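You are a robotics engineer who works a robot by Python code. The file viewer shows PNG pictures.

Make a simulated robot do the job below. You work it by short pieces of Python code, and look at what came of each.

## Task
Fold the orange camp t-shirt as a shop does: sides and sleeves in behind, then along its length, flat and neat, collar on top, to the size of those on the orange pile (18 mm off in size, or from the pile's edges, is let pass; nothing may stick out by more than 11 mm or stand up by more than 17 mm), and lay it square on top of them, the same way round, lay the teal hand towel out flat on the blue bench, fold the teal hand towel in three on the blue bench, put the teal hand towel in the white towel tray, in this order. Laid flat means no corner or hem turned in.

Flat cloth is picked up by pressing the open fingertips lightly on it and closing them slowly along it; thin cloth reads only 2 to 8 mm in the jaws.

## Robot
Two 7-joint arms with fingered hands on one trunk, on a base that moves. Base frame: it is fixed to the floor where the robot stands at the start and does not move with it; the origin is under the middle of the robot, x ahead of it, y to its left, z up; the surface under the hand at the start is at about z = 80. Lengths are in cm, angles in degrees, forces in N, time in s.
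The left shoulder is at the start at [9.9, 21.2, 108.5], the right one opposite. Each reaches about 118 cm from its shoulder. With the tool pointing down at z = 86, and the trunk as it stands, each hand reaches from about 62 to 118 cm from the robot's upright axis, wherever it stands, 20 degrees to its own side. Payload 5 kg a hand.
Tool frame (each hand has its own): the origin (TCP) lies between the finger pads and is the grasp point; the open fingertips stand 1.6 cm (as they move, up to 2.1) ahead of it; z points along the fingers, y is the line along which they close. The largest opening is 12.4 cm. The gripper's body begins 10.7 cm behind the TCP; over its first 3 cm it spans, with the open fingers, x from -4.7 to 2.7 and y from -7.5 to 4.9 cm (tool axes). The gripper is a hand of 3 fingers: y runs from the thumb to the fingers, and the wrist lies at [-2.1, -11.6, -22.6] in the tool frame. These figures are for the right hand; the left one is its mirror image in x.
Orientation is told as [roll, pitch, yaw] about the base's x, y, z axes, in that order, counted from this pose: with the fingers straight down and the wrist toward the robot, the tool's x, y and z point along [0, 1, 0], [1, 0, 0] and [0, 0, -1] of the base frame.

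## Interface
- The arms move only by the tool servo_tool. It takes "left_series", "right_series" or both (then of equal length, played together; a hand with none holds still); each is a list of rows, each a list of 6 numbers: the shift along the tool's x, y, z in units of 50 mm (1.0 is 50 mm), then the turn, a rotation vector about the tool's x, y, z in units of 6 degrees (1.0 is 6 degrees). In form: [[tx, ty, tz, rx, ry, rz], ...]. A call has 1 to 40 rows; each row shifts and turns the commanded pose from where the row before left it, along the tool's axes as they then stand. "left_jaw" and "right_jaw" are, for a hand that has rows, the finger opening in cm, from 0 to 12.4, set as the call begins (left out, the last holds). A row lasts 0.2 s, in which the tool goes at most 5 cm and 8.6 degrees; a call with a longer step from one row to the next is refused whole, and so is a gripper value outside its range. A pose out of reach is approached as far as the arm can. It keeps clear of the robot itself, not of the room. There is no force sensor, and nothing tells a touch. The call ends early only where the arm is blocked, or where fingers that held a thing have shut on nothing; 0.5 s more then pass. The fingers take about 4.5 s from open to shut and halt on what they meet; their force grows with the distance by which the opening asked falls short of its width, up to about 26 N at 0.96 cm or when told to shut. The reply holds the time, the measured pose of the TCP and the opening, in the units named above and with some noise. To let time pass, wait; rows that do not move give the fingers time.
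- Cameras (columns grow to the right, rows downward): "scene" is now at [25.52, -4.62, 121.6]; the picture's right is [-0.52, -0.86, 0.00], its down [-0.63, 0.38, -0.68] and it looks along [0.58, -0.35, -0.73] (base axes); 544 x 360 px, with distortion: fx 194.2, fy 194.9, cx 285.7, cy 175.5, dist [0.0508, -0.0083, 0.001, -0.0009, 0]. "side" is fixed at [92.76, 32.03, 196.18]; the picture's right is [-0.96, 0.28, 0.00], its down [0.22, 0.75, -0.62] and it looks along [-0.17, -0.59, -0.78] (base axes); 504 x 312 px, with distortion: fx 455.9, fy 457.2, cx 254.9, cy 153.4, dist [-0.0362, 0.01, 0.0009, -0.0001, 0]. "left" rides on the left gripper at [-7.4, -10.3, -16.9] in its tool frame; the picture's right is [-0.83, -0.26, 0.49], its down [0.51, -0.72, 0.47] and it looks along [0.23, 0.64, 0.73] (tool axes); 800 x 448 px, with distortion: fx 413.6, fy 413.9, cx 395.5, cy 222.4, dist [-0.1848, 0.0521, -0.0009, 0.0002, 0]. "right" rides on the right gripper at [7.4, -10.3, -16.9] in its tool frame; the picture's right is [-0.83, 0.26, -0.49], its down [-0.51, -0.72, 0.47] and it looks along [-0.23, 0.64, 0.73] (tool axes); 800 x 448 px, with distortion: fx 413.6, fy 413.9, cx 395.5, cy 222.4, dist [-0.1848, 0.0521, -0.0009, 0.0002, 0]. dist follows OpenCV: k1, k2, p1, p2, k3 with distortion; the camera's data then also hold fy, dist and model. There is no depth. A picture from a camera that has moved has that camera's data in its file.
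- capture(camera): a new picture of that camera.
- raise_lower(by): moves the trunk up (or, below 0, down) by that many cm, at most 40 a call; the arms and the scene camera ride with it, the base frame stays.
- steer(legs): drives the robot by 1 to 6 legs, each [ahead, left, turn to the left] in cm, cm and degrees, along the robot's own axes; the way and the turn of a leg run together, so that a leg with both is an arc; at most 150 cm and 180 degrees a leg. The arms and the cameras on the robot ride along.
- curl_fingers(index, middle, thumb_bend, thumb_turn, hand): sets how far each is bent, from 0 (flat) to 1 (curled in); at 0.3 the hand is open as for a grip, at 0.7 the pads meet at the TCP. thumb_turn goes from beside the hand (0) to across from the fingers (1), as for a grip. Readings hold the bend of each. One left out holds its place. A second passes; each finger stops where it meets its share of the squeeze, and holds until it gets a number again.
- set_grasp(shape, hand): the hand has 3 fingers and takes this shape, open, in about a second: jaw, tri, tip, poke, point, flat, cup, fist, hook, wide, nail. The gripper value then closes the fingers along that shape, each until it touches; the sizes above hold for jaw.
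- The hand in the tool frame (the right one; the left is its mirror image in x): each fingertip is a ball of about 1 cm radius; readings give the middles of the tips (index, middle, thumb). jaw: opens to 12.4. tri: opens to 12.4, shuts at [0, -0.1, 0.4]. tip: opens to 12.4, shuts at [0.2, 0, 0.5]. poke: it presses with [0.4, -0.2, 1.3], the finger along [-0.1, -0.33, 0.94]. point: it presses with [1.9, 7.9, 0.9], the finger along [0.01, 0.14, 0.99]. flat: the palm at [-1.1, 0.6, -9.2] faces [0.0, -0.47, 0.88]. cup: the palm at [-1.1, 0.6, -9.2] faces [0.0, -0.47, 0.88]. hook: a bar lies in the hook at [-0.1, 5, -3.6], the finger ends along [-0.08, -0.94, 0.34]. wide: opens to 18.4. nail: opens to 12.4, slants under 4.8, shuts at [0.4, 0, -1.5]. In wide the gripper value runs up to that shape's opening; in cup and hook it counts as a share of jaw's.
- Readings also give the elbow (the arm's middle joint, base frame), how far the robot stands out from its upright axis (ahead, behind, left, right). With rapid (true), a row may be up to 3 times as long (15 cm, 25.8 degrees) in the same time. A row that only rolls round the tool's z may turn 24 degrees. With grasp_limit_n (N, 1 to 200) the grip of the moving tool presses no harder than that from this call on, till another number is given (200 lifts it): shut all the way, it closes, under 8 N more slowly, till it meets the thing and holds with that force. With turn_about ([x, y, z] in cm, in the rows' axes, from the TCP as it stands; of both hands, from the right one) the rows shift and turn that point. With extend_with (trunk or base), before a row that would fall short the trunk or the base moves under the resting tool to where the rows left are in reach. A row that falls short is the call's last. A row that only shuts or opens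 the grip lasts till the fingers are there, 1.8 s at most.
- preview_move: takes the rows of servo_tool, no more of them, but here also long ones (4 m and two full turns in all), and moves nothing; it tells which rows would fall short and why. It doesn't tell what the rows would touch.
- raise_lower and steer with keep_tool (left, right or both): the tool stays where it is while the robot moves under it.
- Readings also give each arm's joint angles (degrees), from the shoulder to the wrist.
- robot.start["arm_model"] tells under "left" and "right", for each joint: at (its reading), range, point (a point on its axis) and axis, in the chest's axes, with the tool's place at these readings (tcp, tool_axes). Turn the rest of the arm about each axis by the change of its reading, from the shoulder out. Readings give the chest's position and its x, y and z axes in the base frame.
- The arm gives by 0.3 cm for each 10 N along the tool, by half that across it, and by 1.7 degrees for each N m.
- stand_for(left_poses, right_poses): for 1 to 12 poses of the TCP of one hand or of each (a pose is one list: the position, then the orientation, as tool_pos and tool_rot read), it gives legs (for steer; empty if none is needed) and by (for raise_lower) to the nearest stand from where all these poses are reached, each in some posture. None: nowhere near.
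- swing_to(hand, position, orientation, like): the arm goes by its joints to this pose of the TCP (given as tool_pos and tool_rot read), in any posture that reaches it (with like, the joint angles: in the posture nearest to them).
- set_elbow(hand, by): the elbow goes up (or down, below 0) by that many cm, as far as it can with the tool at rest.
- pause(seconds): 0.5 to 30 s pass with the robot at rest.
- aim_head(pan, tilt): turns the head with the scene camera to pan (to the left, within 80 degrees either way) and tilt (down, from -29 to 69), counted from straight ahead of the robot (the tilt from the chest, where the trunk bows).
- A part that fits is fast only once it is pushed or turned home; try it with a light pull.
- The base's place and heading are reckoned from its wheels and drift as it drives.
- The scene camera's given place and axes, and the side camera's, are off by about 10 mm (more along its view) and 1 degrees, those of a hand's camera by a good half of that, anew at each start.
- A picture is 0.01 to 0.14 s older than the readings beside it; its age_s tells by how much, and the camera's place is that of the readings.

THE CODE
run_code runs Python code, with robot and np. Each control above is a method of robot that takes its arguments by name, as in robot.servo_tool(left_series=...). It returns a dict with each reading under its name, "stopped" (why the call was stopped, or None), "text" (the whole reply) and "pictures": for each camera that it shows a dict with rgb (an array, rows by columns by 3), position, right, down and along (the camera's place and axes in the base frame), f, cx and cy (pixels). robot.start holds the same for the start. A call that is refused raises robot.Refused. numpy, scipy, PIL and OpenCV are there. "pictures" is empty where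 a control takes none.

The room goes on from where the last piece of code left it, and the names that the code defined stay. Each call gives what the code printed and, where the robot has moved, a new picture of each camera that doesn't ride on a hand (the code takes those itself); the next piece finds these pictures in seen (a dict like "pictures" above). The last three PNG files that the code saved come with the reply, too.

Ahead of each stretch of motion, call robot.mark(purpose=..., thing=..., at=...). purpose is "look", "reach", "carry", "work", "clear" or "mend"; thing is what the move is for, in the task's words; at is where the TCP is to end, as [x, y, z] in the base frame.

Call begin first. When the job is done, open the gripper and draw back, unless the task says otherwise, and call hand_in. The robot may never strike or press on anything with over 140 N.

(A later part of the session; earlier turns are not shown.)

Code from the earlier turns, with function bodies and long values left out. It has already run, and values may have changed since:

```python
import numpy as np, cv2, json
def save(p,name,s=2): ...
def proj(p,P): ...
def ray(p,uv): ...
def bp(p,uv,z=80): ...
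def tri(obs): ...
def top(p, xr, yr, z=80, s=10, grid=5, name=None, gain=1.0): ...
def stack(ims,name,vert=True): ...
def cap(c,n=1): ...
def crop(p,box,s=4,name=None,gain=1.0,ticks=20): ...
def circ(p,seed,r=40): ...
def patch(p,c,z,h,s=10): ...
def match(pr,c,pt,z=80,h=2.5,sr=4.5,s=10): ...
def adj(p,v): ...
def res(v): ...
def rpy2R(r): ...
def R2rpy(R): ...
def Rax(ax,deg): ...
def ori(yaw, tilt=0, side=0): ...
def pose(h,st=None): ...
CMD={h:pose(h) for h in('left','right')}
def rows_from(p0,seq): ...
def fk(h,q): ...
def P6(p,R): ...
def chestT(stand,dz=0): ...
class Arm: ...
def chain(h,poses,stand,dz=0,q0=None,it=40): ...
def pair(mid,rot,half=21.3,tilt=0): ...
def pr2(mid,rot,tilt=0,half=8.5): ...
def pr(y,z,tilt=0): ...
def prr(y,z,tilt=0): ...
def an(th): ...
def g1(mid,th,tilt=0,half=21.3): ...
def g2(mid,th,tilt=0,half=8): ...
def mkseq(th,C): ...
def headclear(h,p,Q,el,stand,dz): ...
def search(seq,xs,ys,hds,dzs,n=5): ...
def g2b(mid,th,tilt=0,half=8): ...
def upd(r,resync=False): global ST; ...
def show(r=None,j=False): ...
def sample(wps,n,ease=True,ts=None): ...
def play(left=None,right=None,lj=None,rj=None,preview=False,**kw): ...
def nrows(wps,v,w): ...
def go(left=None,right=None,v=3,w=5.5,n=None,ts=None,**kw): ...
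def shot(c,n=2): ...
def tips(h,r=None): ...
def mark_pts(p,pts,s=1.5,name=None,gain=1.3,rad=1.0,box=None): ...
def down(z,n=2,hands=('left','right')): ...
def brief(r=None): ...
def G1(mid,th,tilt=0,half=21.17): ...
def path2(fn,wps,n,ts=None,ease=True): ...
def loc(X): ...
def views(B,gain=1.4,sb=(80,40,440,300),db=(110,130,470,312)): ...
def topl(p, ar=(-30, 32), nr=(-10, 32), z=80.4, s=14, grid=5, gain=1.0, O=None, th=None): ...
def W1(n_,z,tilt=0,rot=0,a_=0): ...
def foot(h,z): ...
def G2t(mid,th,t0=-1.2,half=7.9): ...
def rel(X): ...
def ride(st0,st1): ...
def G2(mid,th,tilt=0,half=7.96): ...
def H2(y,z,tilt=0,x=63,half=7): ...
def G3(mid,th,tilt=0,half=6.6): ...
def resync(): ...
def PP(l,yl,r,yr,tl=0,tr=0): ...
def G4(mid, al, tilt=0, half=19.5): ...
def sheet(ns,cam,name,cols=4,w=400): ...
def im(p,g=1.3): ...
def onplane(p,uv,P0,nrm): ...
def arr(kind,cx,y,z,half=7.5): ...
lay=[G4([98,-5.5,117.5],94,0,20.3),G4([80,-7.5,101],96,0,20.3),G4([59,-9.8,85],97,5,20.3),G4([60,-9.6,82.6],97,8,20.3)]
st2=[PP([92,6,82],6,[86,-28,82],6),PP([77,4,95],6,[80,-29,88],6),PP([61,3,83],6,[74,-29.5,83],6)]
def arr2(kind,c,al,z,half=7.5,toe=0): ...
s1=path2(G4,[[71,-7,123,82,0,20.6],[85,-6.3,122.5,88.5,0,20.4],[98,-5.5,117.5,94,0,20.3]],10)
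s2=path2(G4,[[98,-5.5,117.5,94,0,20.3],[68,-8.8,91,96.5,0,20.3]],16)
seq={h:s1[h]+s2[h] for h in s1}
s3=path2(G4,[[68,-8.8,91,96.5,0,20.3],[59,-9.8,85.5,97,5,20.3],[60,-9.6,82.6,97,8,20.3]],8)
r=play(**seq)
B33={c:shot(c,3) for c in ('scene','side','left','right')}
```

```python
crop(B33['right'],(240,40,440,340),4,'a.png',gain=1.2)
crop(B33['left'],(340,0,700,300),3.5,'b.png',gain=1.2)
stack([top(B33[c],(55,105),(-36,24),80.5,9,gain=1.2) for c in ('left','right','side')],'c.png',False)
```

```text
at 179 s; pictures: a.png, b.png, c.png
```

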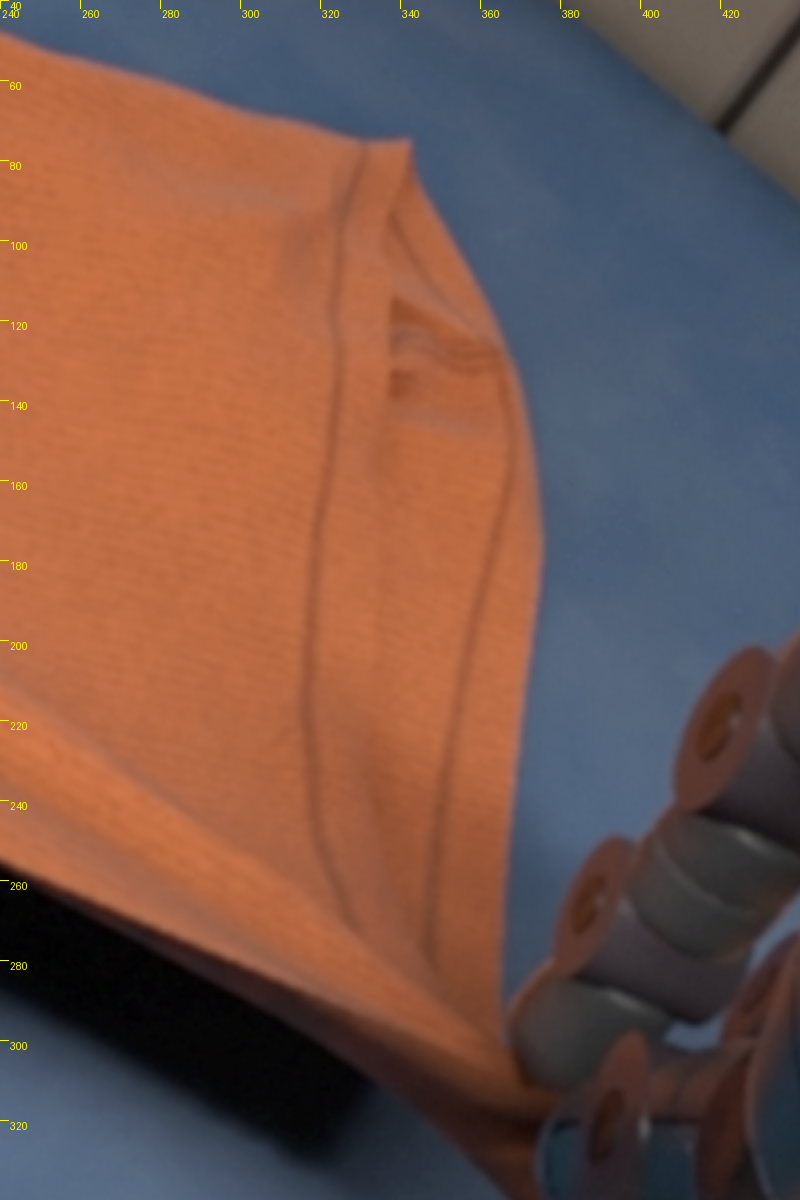

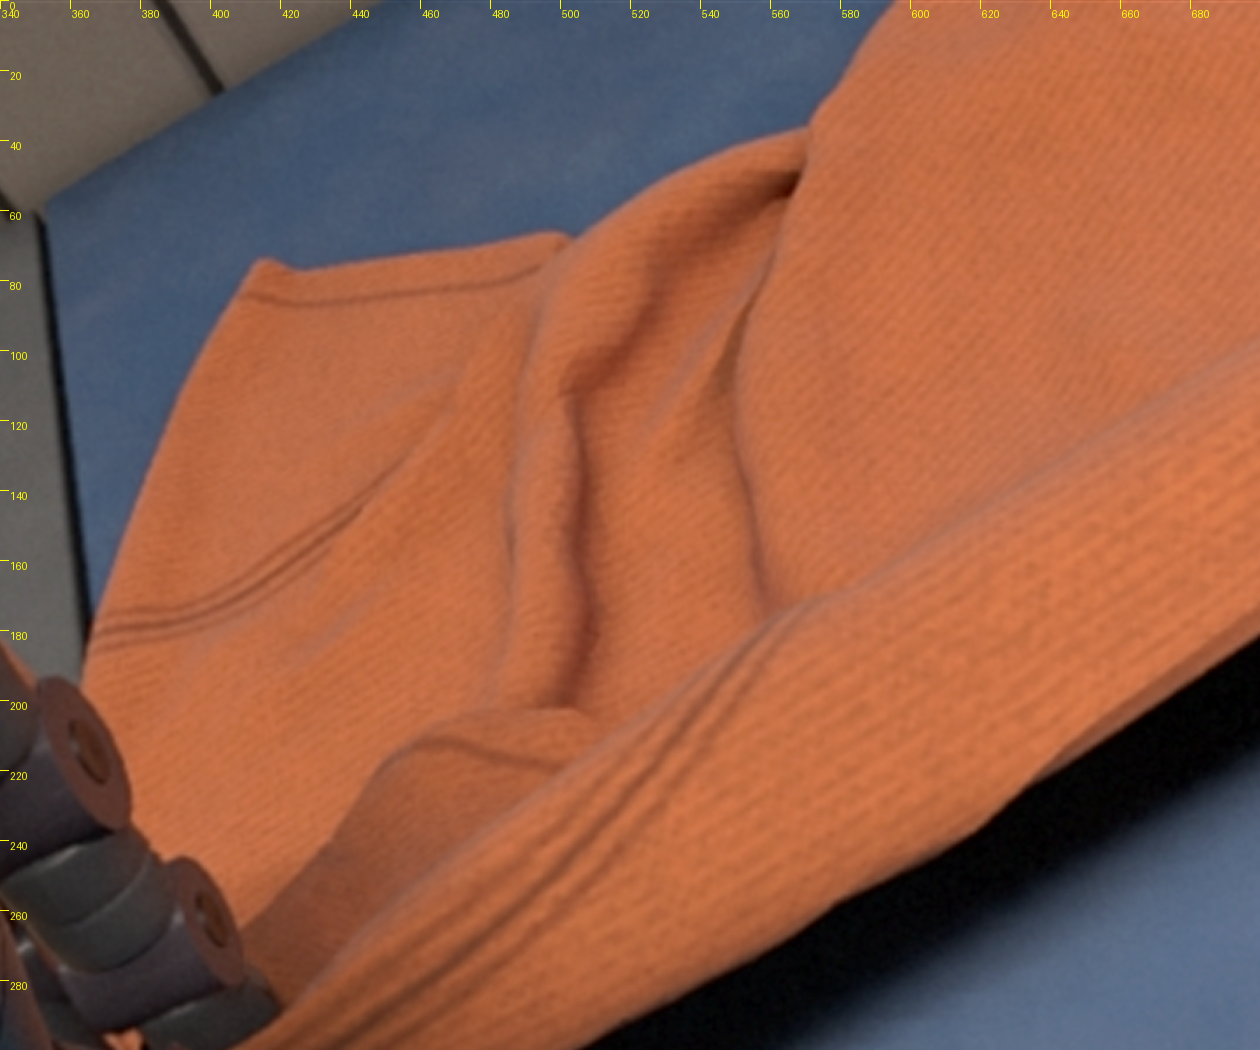

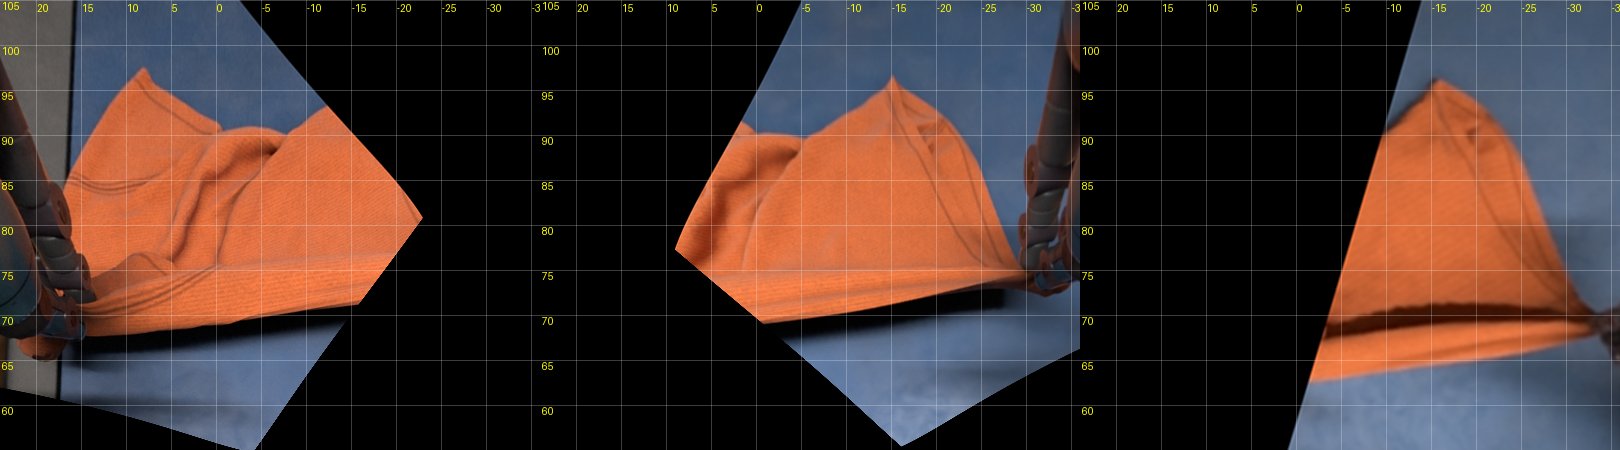

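```python
r=play(**s3); show()
B34={c:shot(c,3) for c in ('scene','side','left','right')}
stack([crop(B34['scene'],(120,60,400,240),3.5,gain=1.4),crop(B34['side'],(120,170,400,312),3.5,gain=1.3)],'a.png',True)
stack([im(B34['left'],1.1),im(B34['right'],1.1)],'c.png',True)
```

```text
t 180.6 stopped None
left [57.49, 10.41, 82.59] [-0.2, 7.7, 7.0] w 0.0 err [-0.04 -0.14 -0.01] 0.4 [0.7, 0.71, 0.7, 1.0] 
right [62.6, -29.69, 82.51] [-0.1, 7.9, 7.0] w 0.0 err [ 0.13  0.06 -0.09] 0.1 [0.7, 0.72, 0.7, 1.0]
at 181 s; pictures: scene, side, a.png, c.png
```

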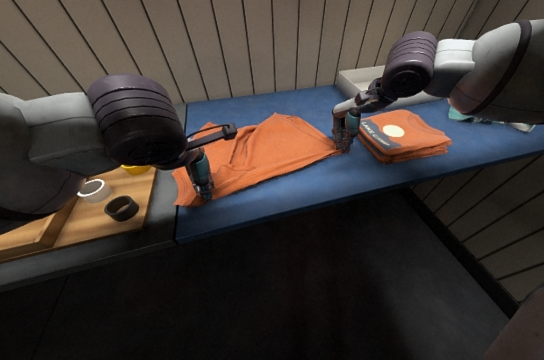

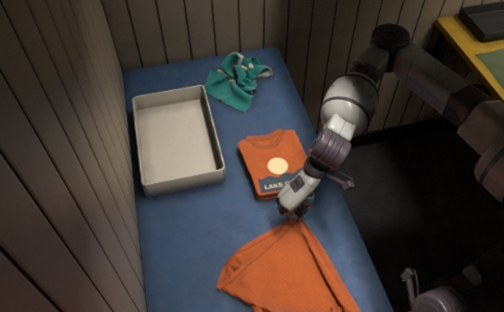

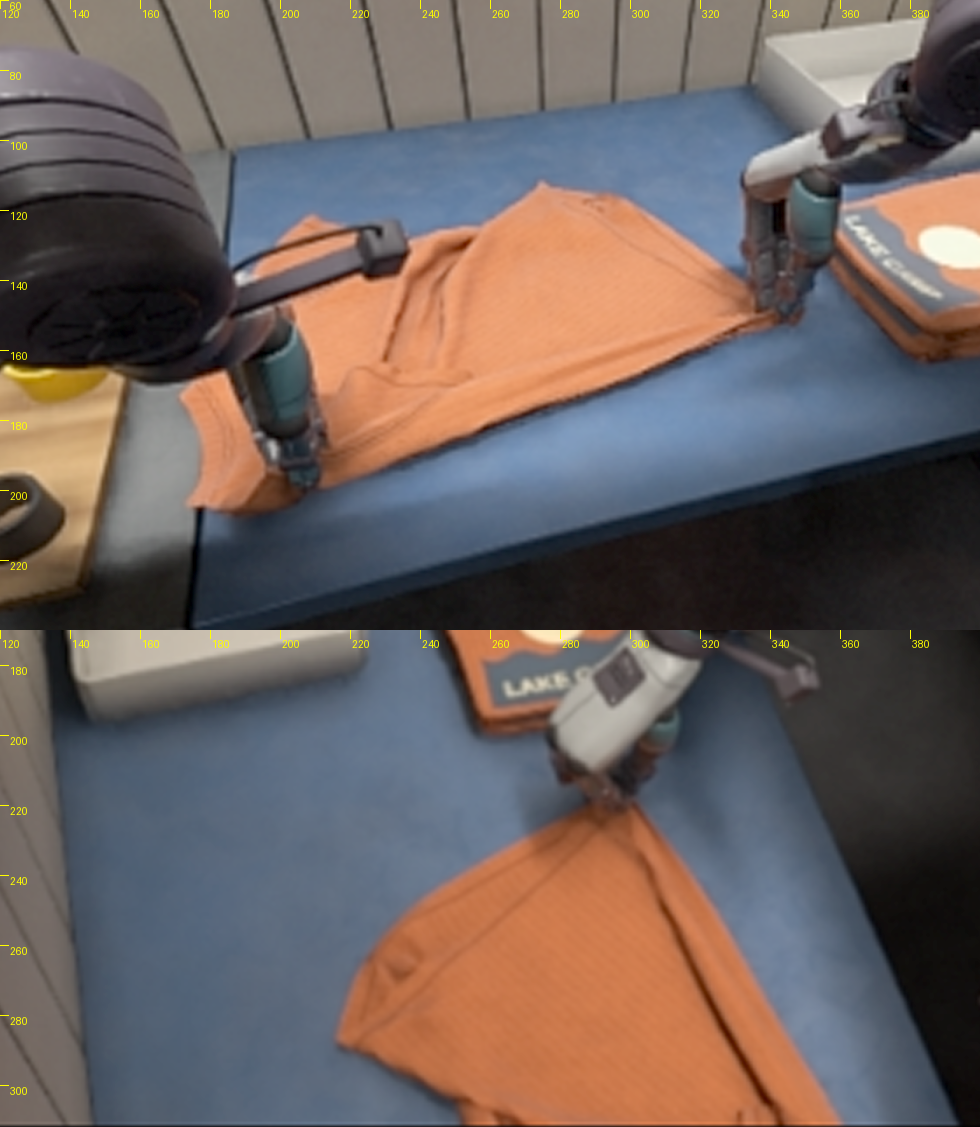

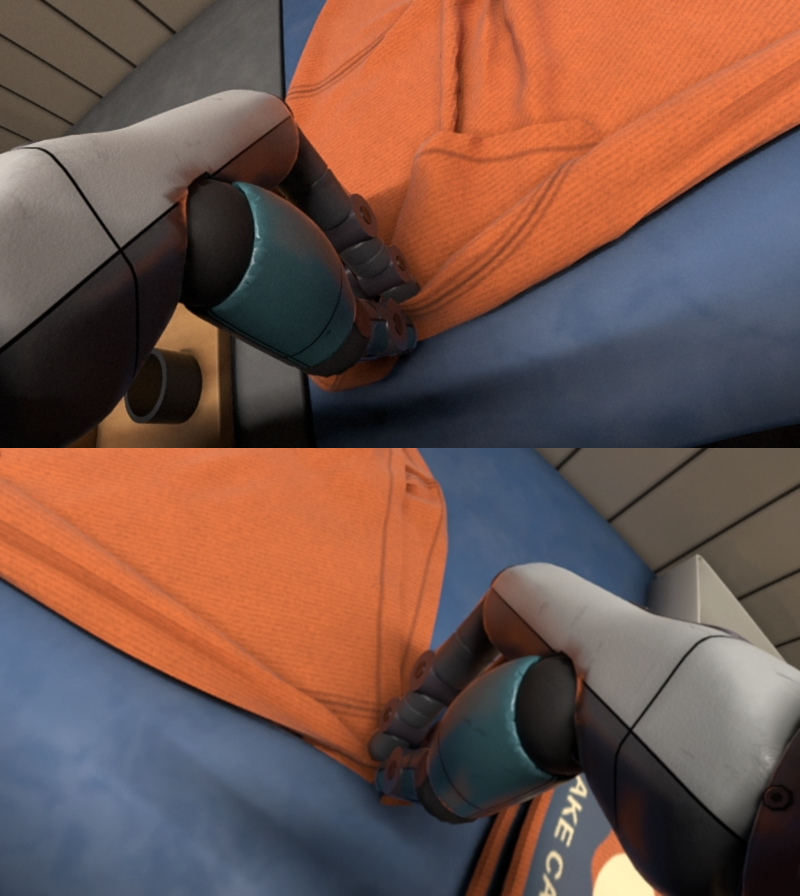

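```python
robot.mark(purpose="reach",thing="orange camp t-shirt (far sleeve and hem corner)",at=[72,-8,100])
hold=[[60,-9.6,82.6,97,8,20.3]]*2
sA=path2(G4,[[60,-9.6,82.6,97,8,20.3],[60,-9.6,82.9,97,7,20.3]],6)
sB=path2(G4,[[60,-9.6,82.9,97,7,20.3],[61,-9.5,91,97,3,20.0],[66,-8.5,102,97,0,19]],8)
r=play(lj=5,rj=5,**{h:sA[h]+sB[h] for h in sA}); show()
B35={c:shot(c,3) for c in ('scene','side','left','right')}
stack([crop(B35['scene'],(120,60,400,240),3.5,gain=1.4),crop(B35['side'],(120,170,400,312),3.5,gain=1.3)],'a.png',True)
stack([im(B35['left'],1.1),im(B35['right'],1.1)],'b.png',True)
stack([top(B35[c],(50,100),(-38,24),80.5,9,gain=1.2) for c in ('left','right','scene')],'c.png',False)
```

```text
t 184.5 stopped None
left [63.61, 10.36, 102.05] [0.3, -0.1, 7.0] w 5.11 err [-0.07  0.    0.05] 0.3 [0.54, 0.54, 0.54, 1.0] 
right [68.37, -27.34, 101.94] [-0.1, 0.1, 6.9] w 4.9 err [ 0.05  0.02 -0.06] 0.2 [0.54, 0.54, 0.54, 1.0]
at 184 s; pictures: scene, side, a.png, b.png, c.png
```

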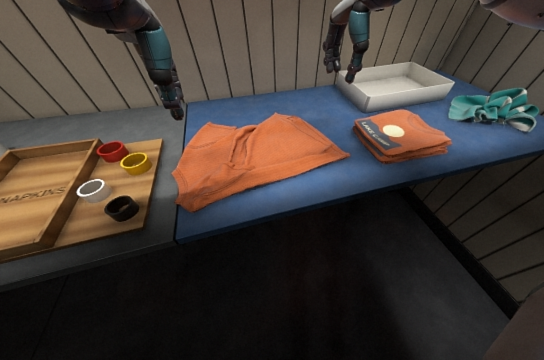

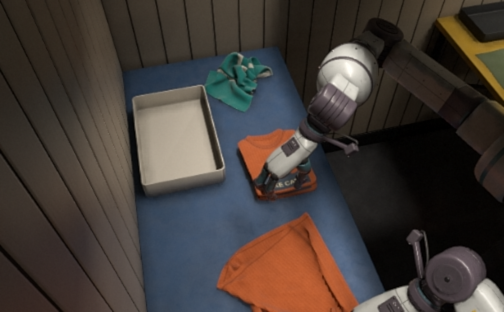

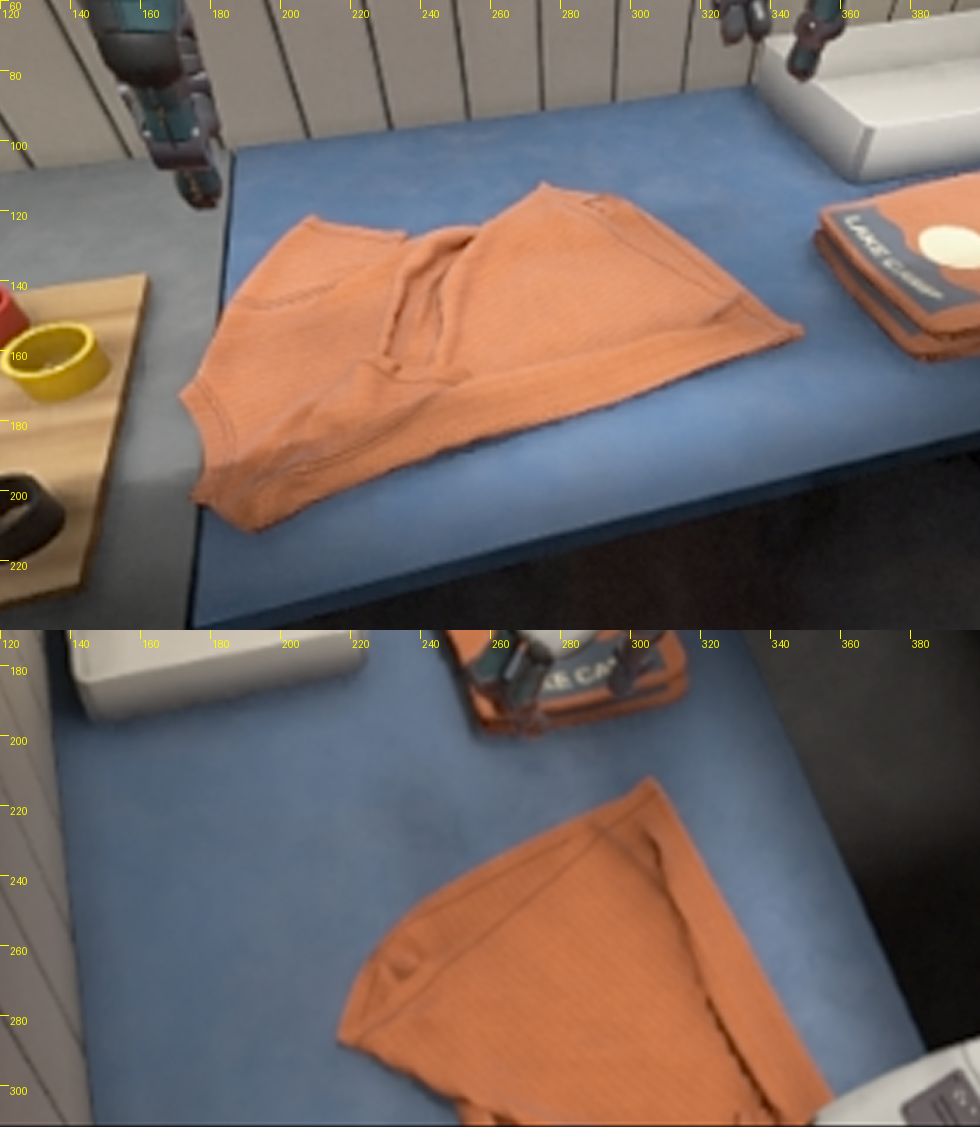

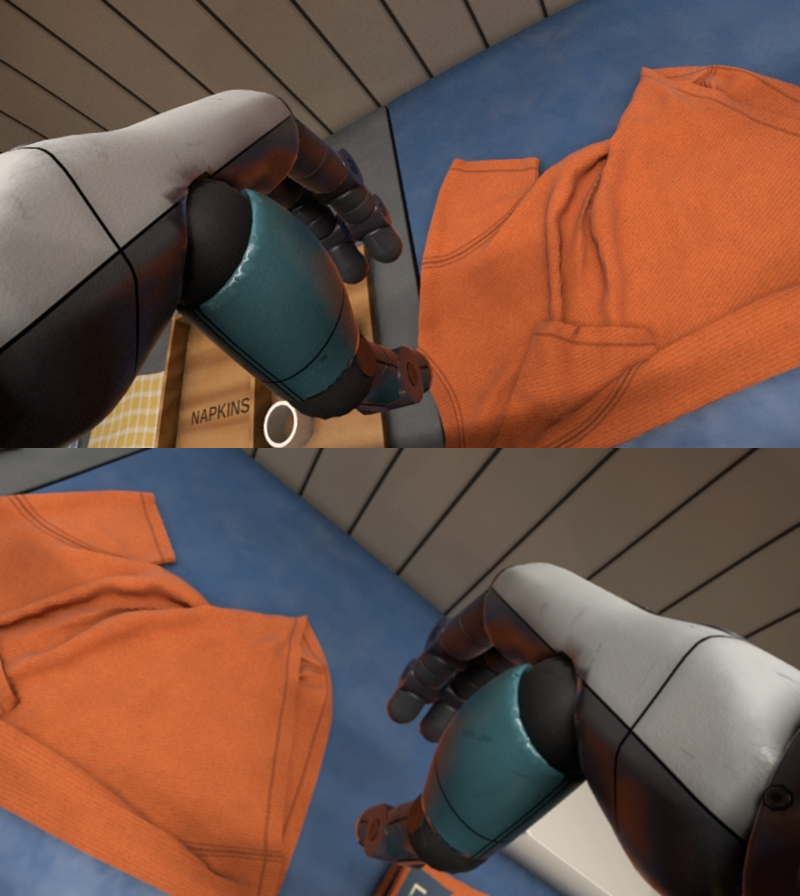

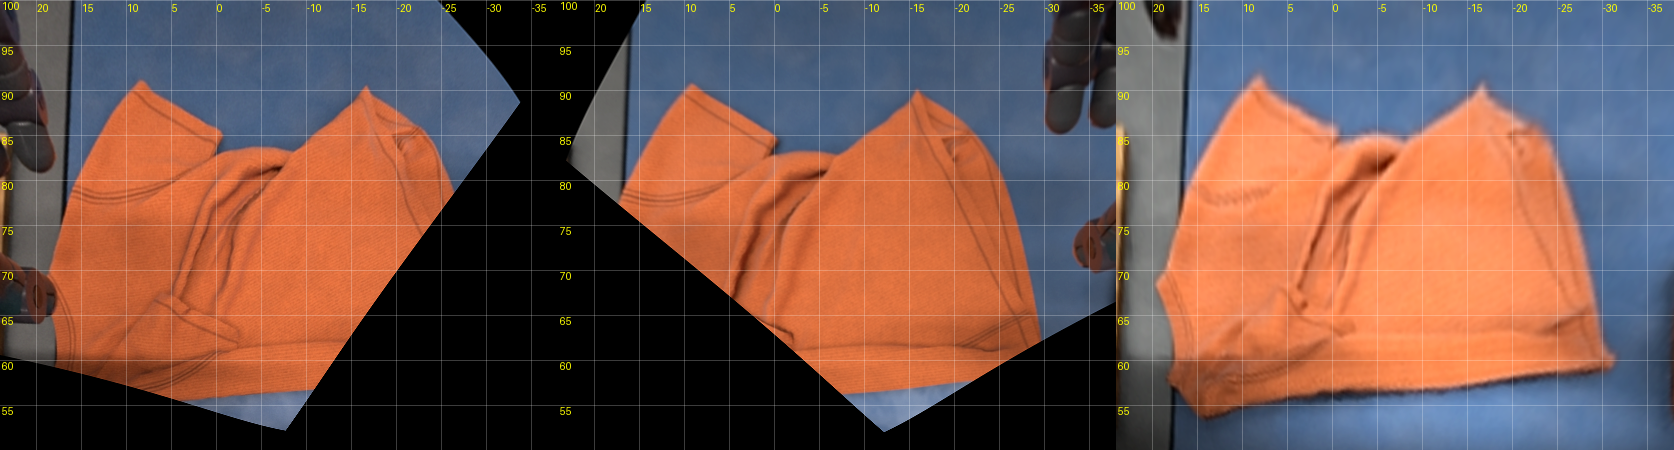

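```python
crop(B35['right'],(100,260,360,448),5,'a.png',gain=1.3)
crop(B35['left'],(420,130,760,448),4,'b.png',gain=1.3)
stack([crop(B35['right'],(240,140,360,280),6,gain=1.3),crop(B35['left'],(620,40,800,160),5,gain=1.3)],'c.png',False)
```

```text
at 184 s; pictures: a.png, b.png, c.png
```

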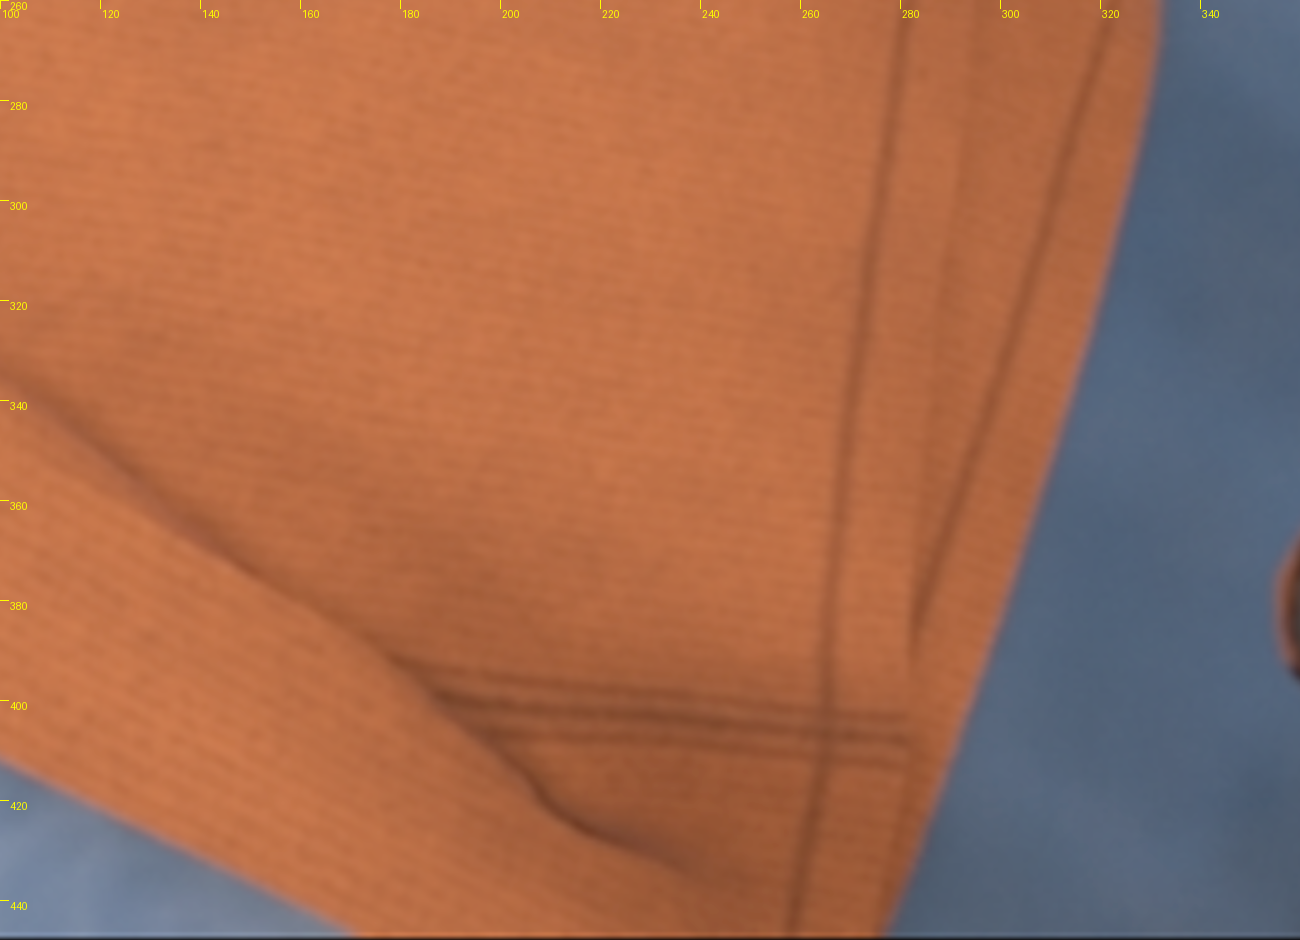

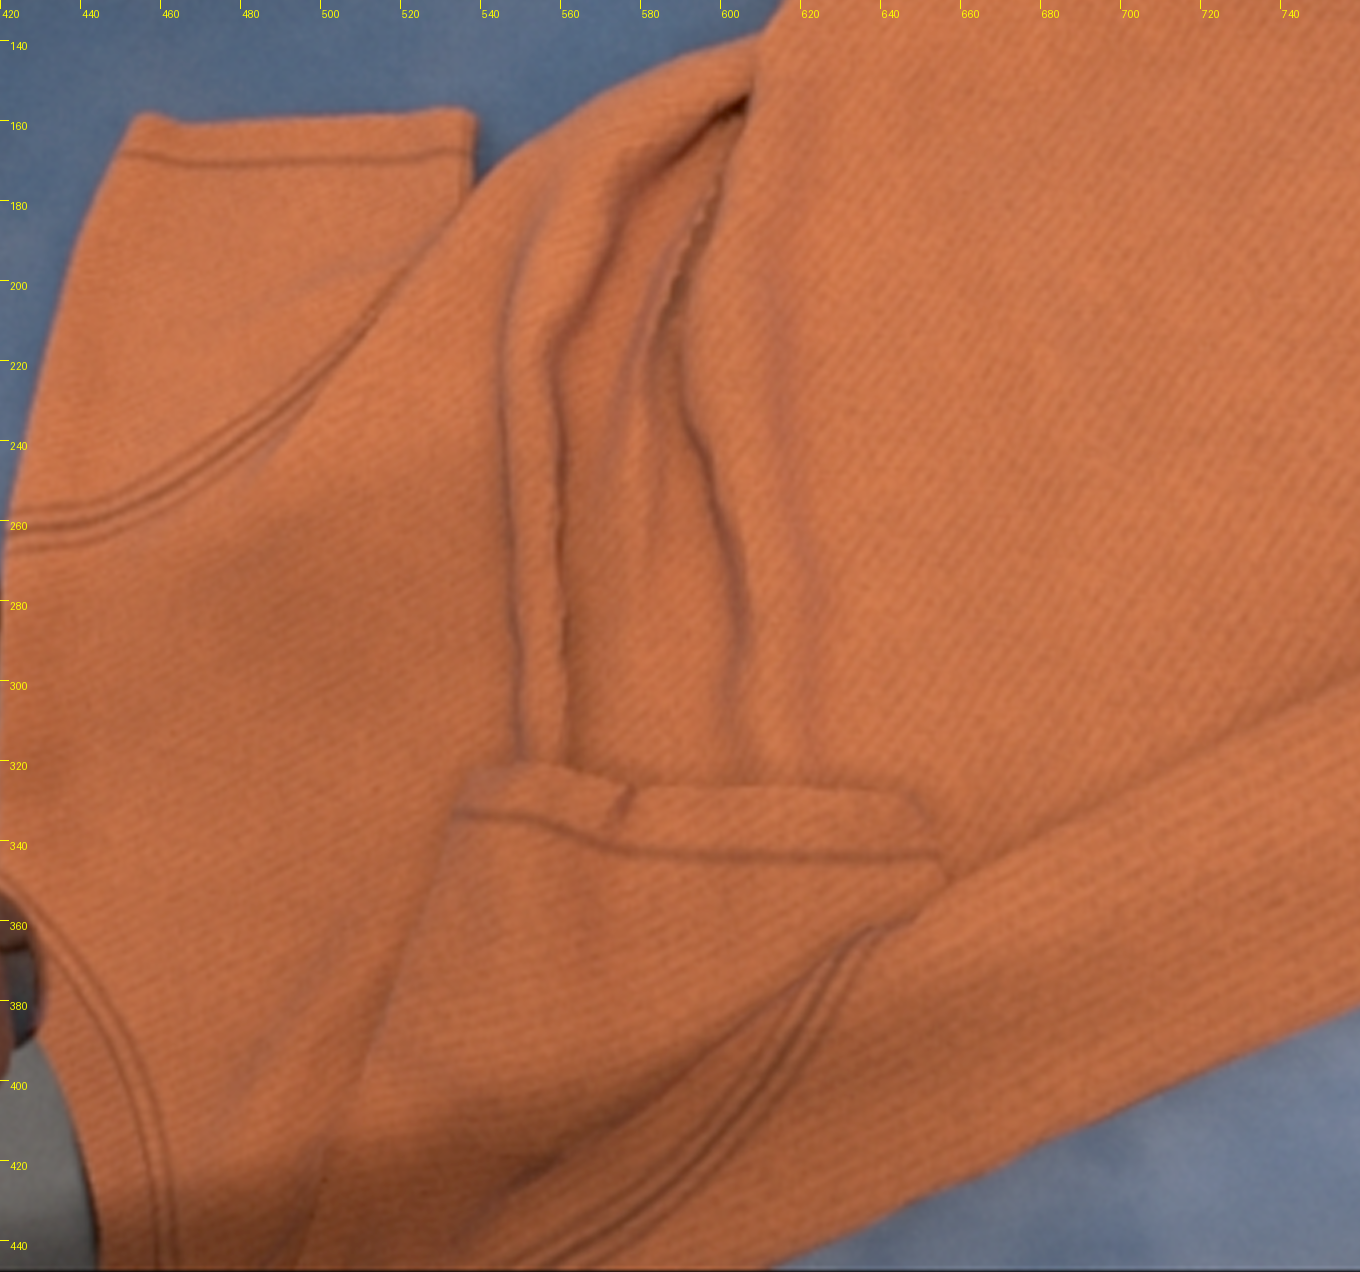

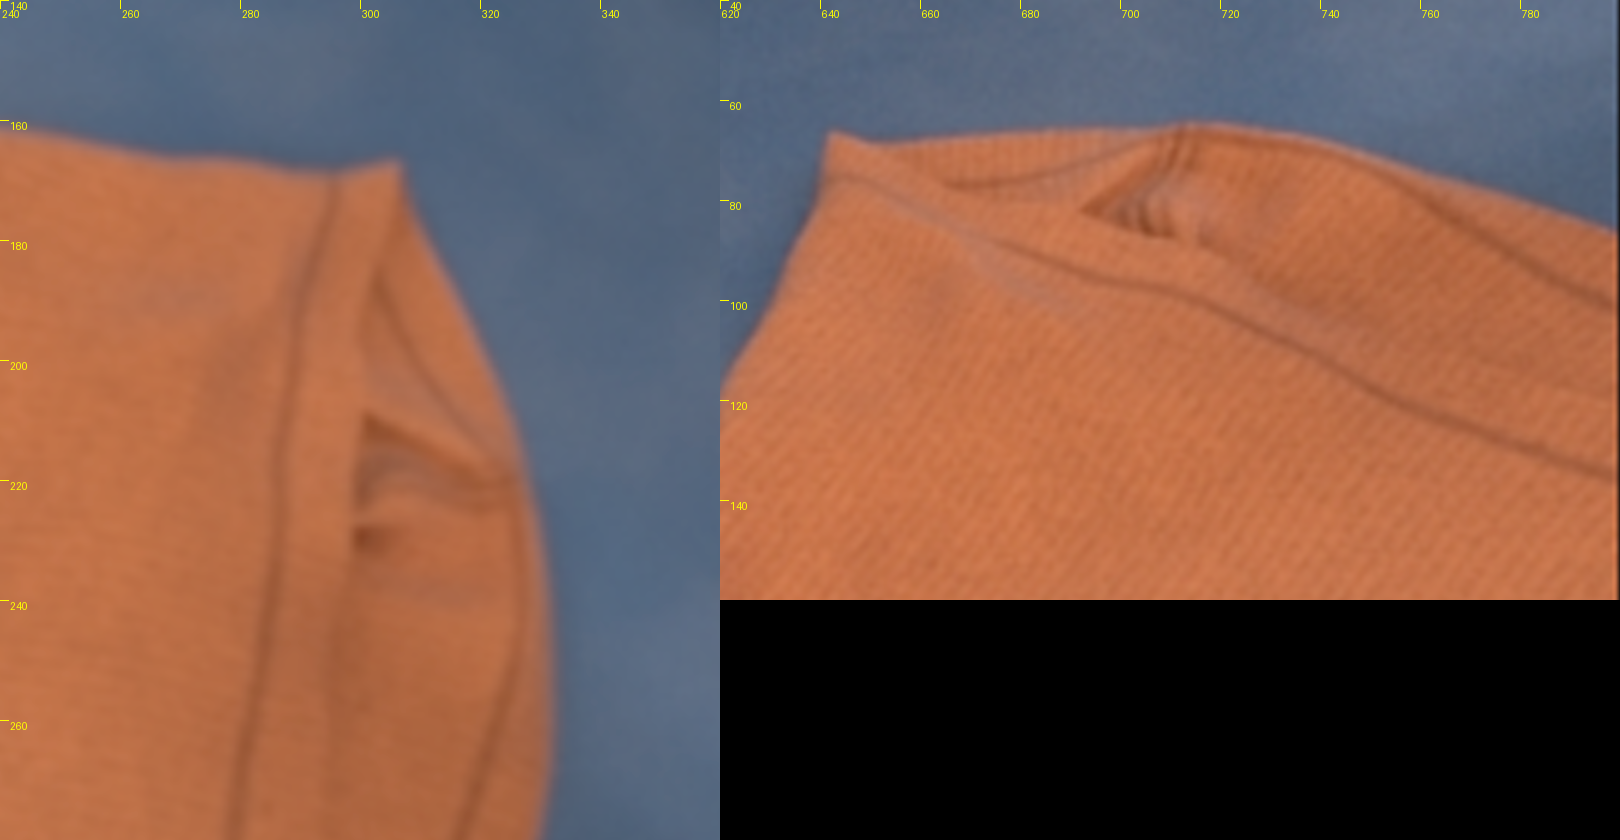

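```python
stack([top(B35[c],(50,95),(-5,25),80.6,20,gain=1.2) for c in ('left','scene')],'a.png',False)
```

```text
at 184 s; pictures: a.png
```

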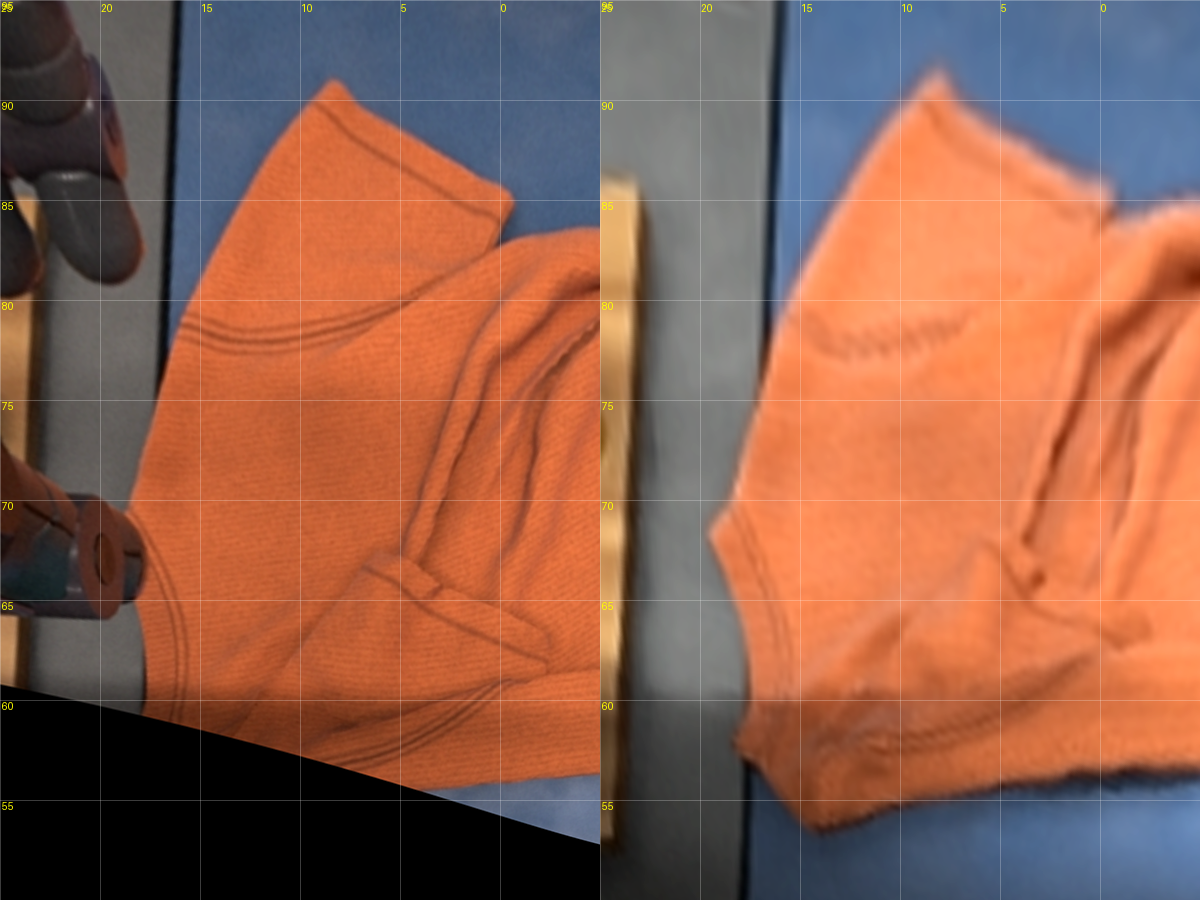

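```python
def H(l,yl,r,yr,tl=0,tr=0): return PP(l,yl,r,yr,tl,tr)
for yr in (10,25,40):
    s=[H([83.3,10.8,82],0,[56.3,11.3,82],yr),H([84,-5,105],0,[61,-5,108],yr),H([88,-26,128],0,[65,-28,132],yr),H([86,-5,104],0,[63,-6,107],yr),H([85,11,83],0,[62,11,83],yr)]
    print(yr); search(s,[-3.77],[0.87],[12.8],[0,6,12],3)
```

```text
10
(30.0, 0, -3.77, 0.87, 12.8, 12, [[42, 26, 0, 25, 40], [1, 8, 30, 10, 3]], [29, 37])
(196.4, 0, -3.77, 0.87, 12.8, 0, [[41, 24, 0, 0, 0], [3, 15, 27, 16, 5]], [26, 35])
(227.7, 0, -3.77, 0.87, 12.8, 6, [[42, 25, 0, 0, 0], [2, 11, 28, 13, 4]], [27, 37])
25
(30.0, 0, -3.77, 0.87, 12.8, 12, [[42, 26, 0, 25, 40], [4, 10, 33, 12, 6]], [29, 40])
(196.4, 0, -3.77, 0.87, 12.8, 0, [[41, 24, 0, 0, 0], [7, 16, 27, 18, 8]], [26, 37])
(227.7, 0, -3.77, 0.87, 12.8, 6, [[42, 25, 0, 0, 0], [6, 12, 30, 14, 7]], [27, 40])
40
(30.0, 0, -3.77, 0.87, 12.8, 12, [[42, 26, 0, 25, 40], [7, 12, 34, 15, 8]], [29, 43])
(196.4, 0, -3.77, 0.87, 12.8, 0, [[41, 24, 0, 0, 0], [10, 18, 27, 20, 11]], [26, 38])
(227.7, 0, -3.77, 0.87, 12.8, 6, [[42, 25, 0, 0, 0], [9, 15, 31, 17, 9]], [27, 42])
at 184 s; pictures: none, as the robot has not moved
```

```python
for yl,yr in ((-30,30),(-83,97),(-83,20),(0,97)):
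    s=[H([56.3,11.3,82],yl,[83.3,10.8,82],yr),H([59,-5,108],yl,[83,-5,105],yr),H([63,-28,131],yl,[86,-26,128],yr),H([61,-6,107],yl,[85,-5,104],yr),H([60,11,83],yl,[85,11,83],yr)]
    print(yl,yr); search(s,[-3.77],[0.87],[12.8],[0,8],3)
```

```text
-30 30
(0.0, -3, -3.77, 0.87, 12.8, 0, [[16, 31, 7, 32, 21], [4, 19, 21, 18, 3]], [30, 54])
(0.0, -2, -3.77, 0.87, 12.8, 8, [[18, 28, 10, 31, 23], [3, 20, 26, 18, 2]], [32, 55])
-83 97
(1.7, 0, -3.77, 0.87, 12.8, 0, [[30, 36, 4, 36, 36], [2, 13, 0, 11, 0]], [29, 52])
(1.7, 0, -3.77, 0.87, 12.8, 8, [[31, 40, 8, 38, 37], [1, 15, 9, 13, 0]], [33, 57])
-83 20
(0.0, -2, -3.77, 0.87, 12.8, 0, [[30, 36, 4, 36, 36], [3, 18, 21, 17, 2]], [29, 54])
(0.0, -1, -3.77, 0.87, 12.8, 8, [[31, 40, 8, 38, 37], [2, 19, 26, 17, 1]], [33, 55])
0 97
(1.7, 0, -3.77, 0.87, 12.8, 0, [[13, 21, 3, 22, 18], [2, 13, 0, 11, 0]], [27, 52])
(1.7, 0, -3.77, 0.87, 12.8, 8, [[15, 23, 6, 24, 20], [1, 15, 9, 13, 0]], [29, 57])
at 184 s; pictures: none, as the robot has not moved
```

```python
for X,tl,yl in ((86,-20,-15),(82,-20,-15),(82,-30,-25),(80,-10,-25)):
    s=[H([83.3,10.8,82],0,[56.3,11.3,82],35),H([83,-5,105],yl/2,[58,-5,108],35,tl/2,0),H([X,-25,127],yl,[X-23,-27,131],30,tl,0),H([85,-6,104],yl/2,[62,-7,107],30,tl/2),H([86,11,83],0,[62,10,83],30)]
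    print(X,tl,yl); search(s,[-3.77],[0.87],[12.8],[0,8],3)
print(robot.start['arm_model']['left'].keys() if isinstance(robot.start['arm_model']['left'],dict) else robot.start['arm_model']['left'])
print(robot.start['arm_model']['left'])
```

```text
86 -20 -15
(0.0, -7, -3.77, 0.87, 12.8, 8, [[42, 30, 7, 28, 40], [7, 9, 31, 13, 9]], [34, 39])
(0.0, -4, -3.77, 0.87, 12.8, 0, [[41, 29, 4, 27, 40], [9, 14, 27, 17, 10]], [31, 38])
82 -20 -15
(0.0, -7, -3.77, 0.87, 12.8, 0, [[41, 29, 7, 27, 40], [9, 14, 25, 17, 10]], [32, 38])
(0.0, -7, -3.77, 0.87, 12.8, 8, [[42, 30, 10, 28, 40], [7, 9, 28, 13, 9]], [35, 39])
82 -30 -25
(0.0, -9, -3.77, 0.87, 12.8, 0, [[41, 31, 12, 29, 40], [9, 14, 25, 17, 10]], [36, 38])
(0.0, -7, -3.77, 0.87, 12.8, 8, [[42, 32, 15, 30, 39], [7, 9, 28, 13, 9]], [37, 39])
80 -10 -25
(0.0, -7, -3.77, 0.87, 12.8, 8, [[42, 29, 9, 27, 40], [7, 9, 26, 13, 9]], [34, 39])
(0.0, -5, -3.77, 0.87, 12.8, 0, [[41, 28, 5, 26, 40], [9, 14, 24, 17, 10]], [31, 38])
dict_keys(['at', 'range', 'point', 'axis', 'slides', 'tcp', 'tool_axes'])
{'at': [142.97, 30.37, -79.25, 116.92, 74.31, -97.77, 83.81], 'range': [[-66.0, 170.0], [-23.0, 147.0], [-147.0, 147.0], [2.0, 144.0], [-164.0, 164.0], [-115.0, 115.0], [-172.0, 172.0]], 'point': [[2.0, 12.79, 0.0], [2.0, 21.17, 0.0], [9.46, 28.43, 9.89], [27.39, 42.32, 34.78], [27.87, 28.64, 39.82], [24.83, -0.93, 44.08], [30.1, -0.94, 42.51]], 'axis': [[0.0, -1.0, 0.0], [-0.7984, 0.0, 0.6022], [-0.5195, -0.5056, -0.6888], [0.8411, -0.1609, -0.5163], [0.1012, 0.9847, -0.1419], [-0.2839, -0.1081, -0.9527], [-0.9584, 0.0023, 0.2854]], 'slides': [False, False, False, False, False, False, False], 'tcp': [47.53, -3.12, 32.81], 'tool_axes': [[0.0021, 1.0, -0.0009], [0.8047, -0.0012, 0.5937], [0.5937, -0.002, -0.8047]]}
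at 184 s; pictures: none, as the robot has not moved
```

```python
robot.mark(purpose="mend",thing="orange camp t-shirt (both shoulders)",at=[83.3,10.8,81.8])
def HH(wps,n,ts=None,ease=True):
    """wps rows: [lx,ly,lz,lyaw,ltilt, rx,ry,rz,ryaw,rtilt] -> dict for play (smooth)"""
    from scipy.interpolate import PchipInterpolator
    W=np.array(wps,float)
    if ts is None:
        d=np.maximum(np.linalg.norm(np.diff(W[:,:3],axis=0),axis=1),np.linalg.norm(np.diff(W[:,5:8],axis=0),axis=1))+0.2*np.abs(np.diff(W[:,[3,4,8,9]],axis=0)).max(1)+1e-6
        ts=np.r_[0,np.cumsum(d)]
    ts=np.array(ts,float)/ts[-1]
    f=PchipInterpolator(ts,W,axis=0)
    u=np.arange(1,n+1)/n
    if ease: u=0.4*u+0.6*(3*u**2-2*u**3)
    Q=f(u)
    return dict(left=[(q[:3],ori(q[3],q[4])) for q in Q],right=[(q[5:8],ori(q[8],q[9])) for q in Q])
def cat(*ss): return {h:sum([s[h] for s in ss],[]) for h in ss[0]}
def cur():
    out=[]
    for h in ('left','right'):
        p,R=CMD[h]; y=R[:,1]; yaw=np.degrees(np.arctan2(R[1,0],R[0,0]))-90; yaw=(yaw+180)%360-180
        out+=list(p)+[yaw,0]
        best=min(np.arange(-60,60,0.1),key=lambda t:np.abs(ori(yaw,t)-R).sum()); out[-1]=best
    return out
c0=cur(); print(np.round(c0,1))
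s=HH([c0,[78,10.8,96,2,0, 60,-2,97,24,-2],[83.3,10.8,85.5,0,-1.2, 56.3,11.0,86,35,-4]],14)
print(play(preview=True,**s)['text'][:400])
```

```text
[ 63.7  10.4 102.    7.    0.   68.3 -27.4 102.    7.    0. ]
every row is in reach
left fingertips at the last pose, as now bent (base frame): [[86.8, 10.0, 85.3], [86.8, 12.3, 85.3], [79.7, 10.8, 85.1]]
right fingertips at the last pose, as now bent (base frame): [[58.8, 13.6, 85.6], [60.2, 11.8, 85.6], [53.5, 8.9, 85.2]]
every row is in reach
left fingertips at the last pose, as now bent (base frame): [[86.8, 10.0, 85.3], [86.8, 12.3, 85.3], [79.7, 10.8, 85.1]]
right fingertips at the last pose, as now bent (base frame): [[58.8, 13.6, 85.6], [60.2, 11.8, 85.6], [53.5, 8.9, 85.2]]
at 184 s; pictures: scene, side
```

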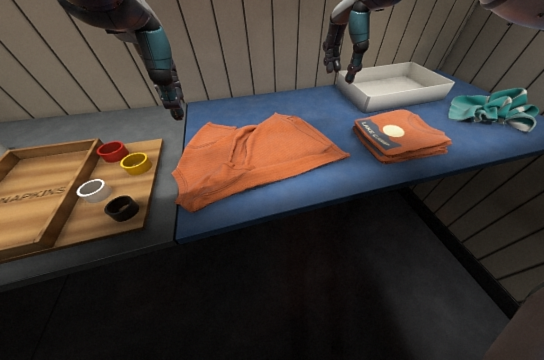

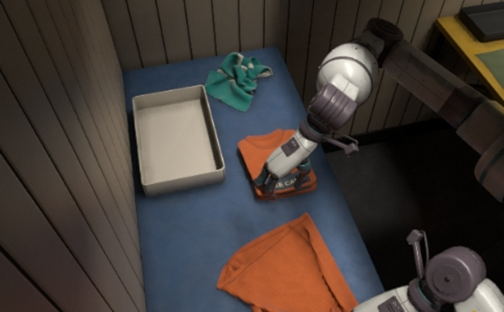

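```python
r=play(lj=4.2,rj=5,**s); show(j=True)
B36={c:shot(c,3) for c in ('scene','left','right')}
def footpts(h,z=80.5):
    T=np.array(tips(h)); T=T.copy(); T[:,2]=z; return T
print(footpts('left').round(1),footpts('right').round(1))
stack([mark_pts(B36['left'],footpts('left'),s=1.4),mark_pts(B36['right'],footpts('right'),s=1.4)],'a.png',True)
stack([top(B36[c],(48,95),(-5,25),80.6,16,gain=1.2) for c in ('left','right')],'b.png',False)
```

```text
t 187.7 stopped None
left [83.3, 10.83, 85.59] [0.1, -1.2, 0.2] w 4.23 err [0.   0.03 0.09] 0.2 [0.56, 0.56, 0.56, 1.0] ([123.0, 20.7, -86.2, 88.7, 54.4, -71.6, 59.9], [43.02, 46.99, 106.09])
right [56.33, 11.0, 85.89] [-0.3, -4.1, 35.0] w 4.9 err [ 0.03  0.   -0.11] 0.3 [0.54, 0.54, 0.54, 1.0] ([-42.6, 133.1, 76.5, 136.2, 50.8, -67.7, 77.5], [51.49, -41.7, 114.5])
[[86.4 10.1 80.5]
 [86.4 12.2 80.5]
 [80.1 10.8 80.5]] [[58.7 13.6 80.5]
 [60.1 11.9 80.5]
 [53.4  9.  80.5]]
at 188 s; pictures: scene, side, a.png, b.png
```

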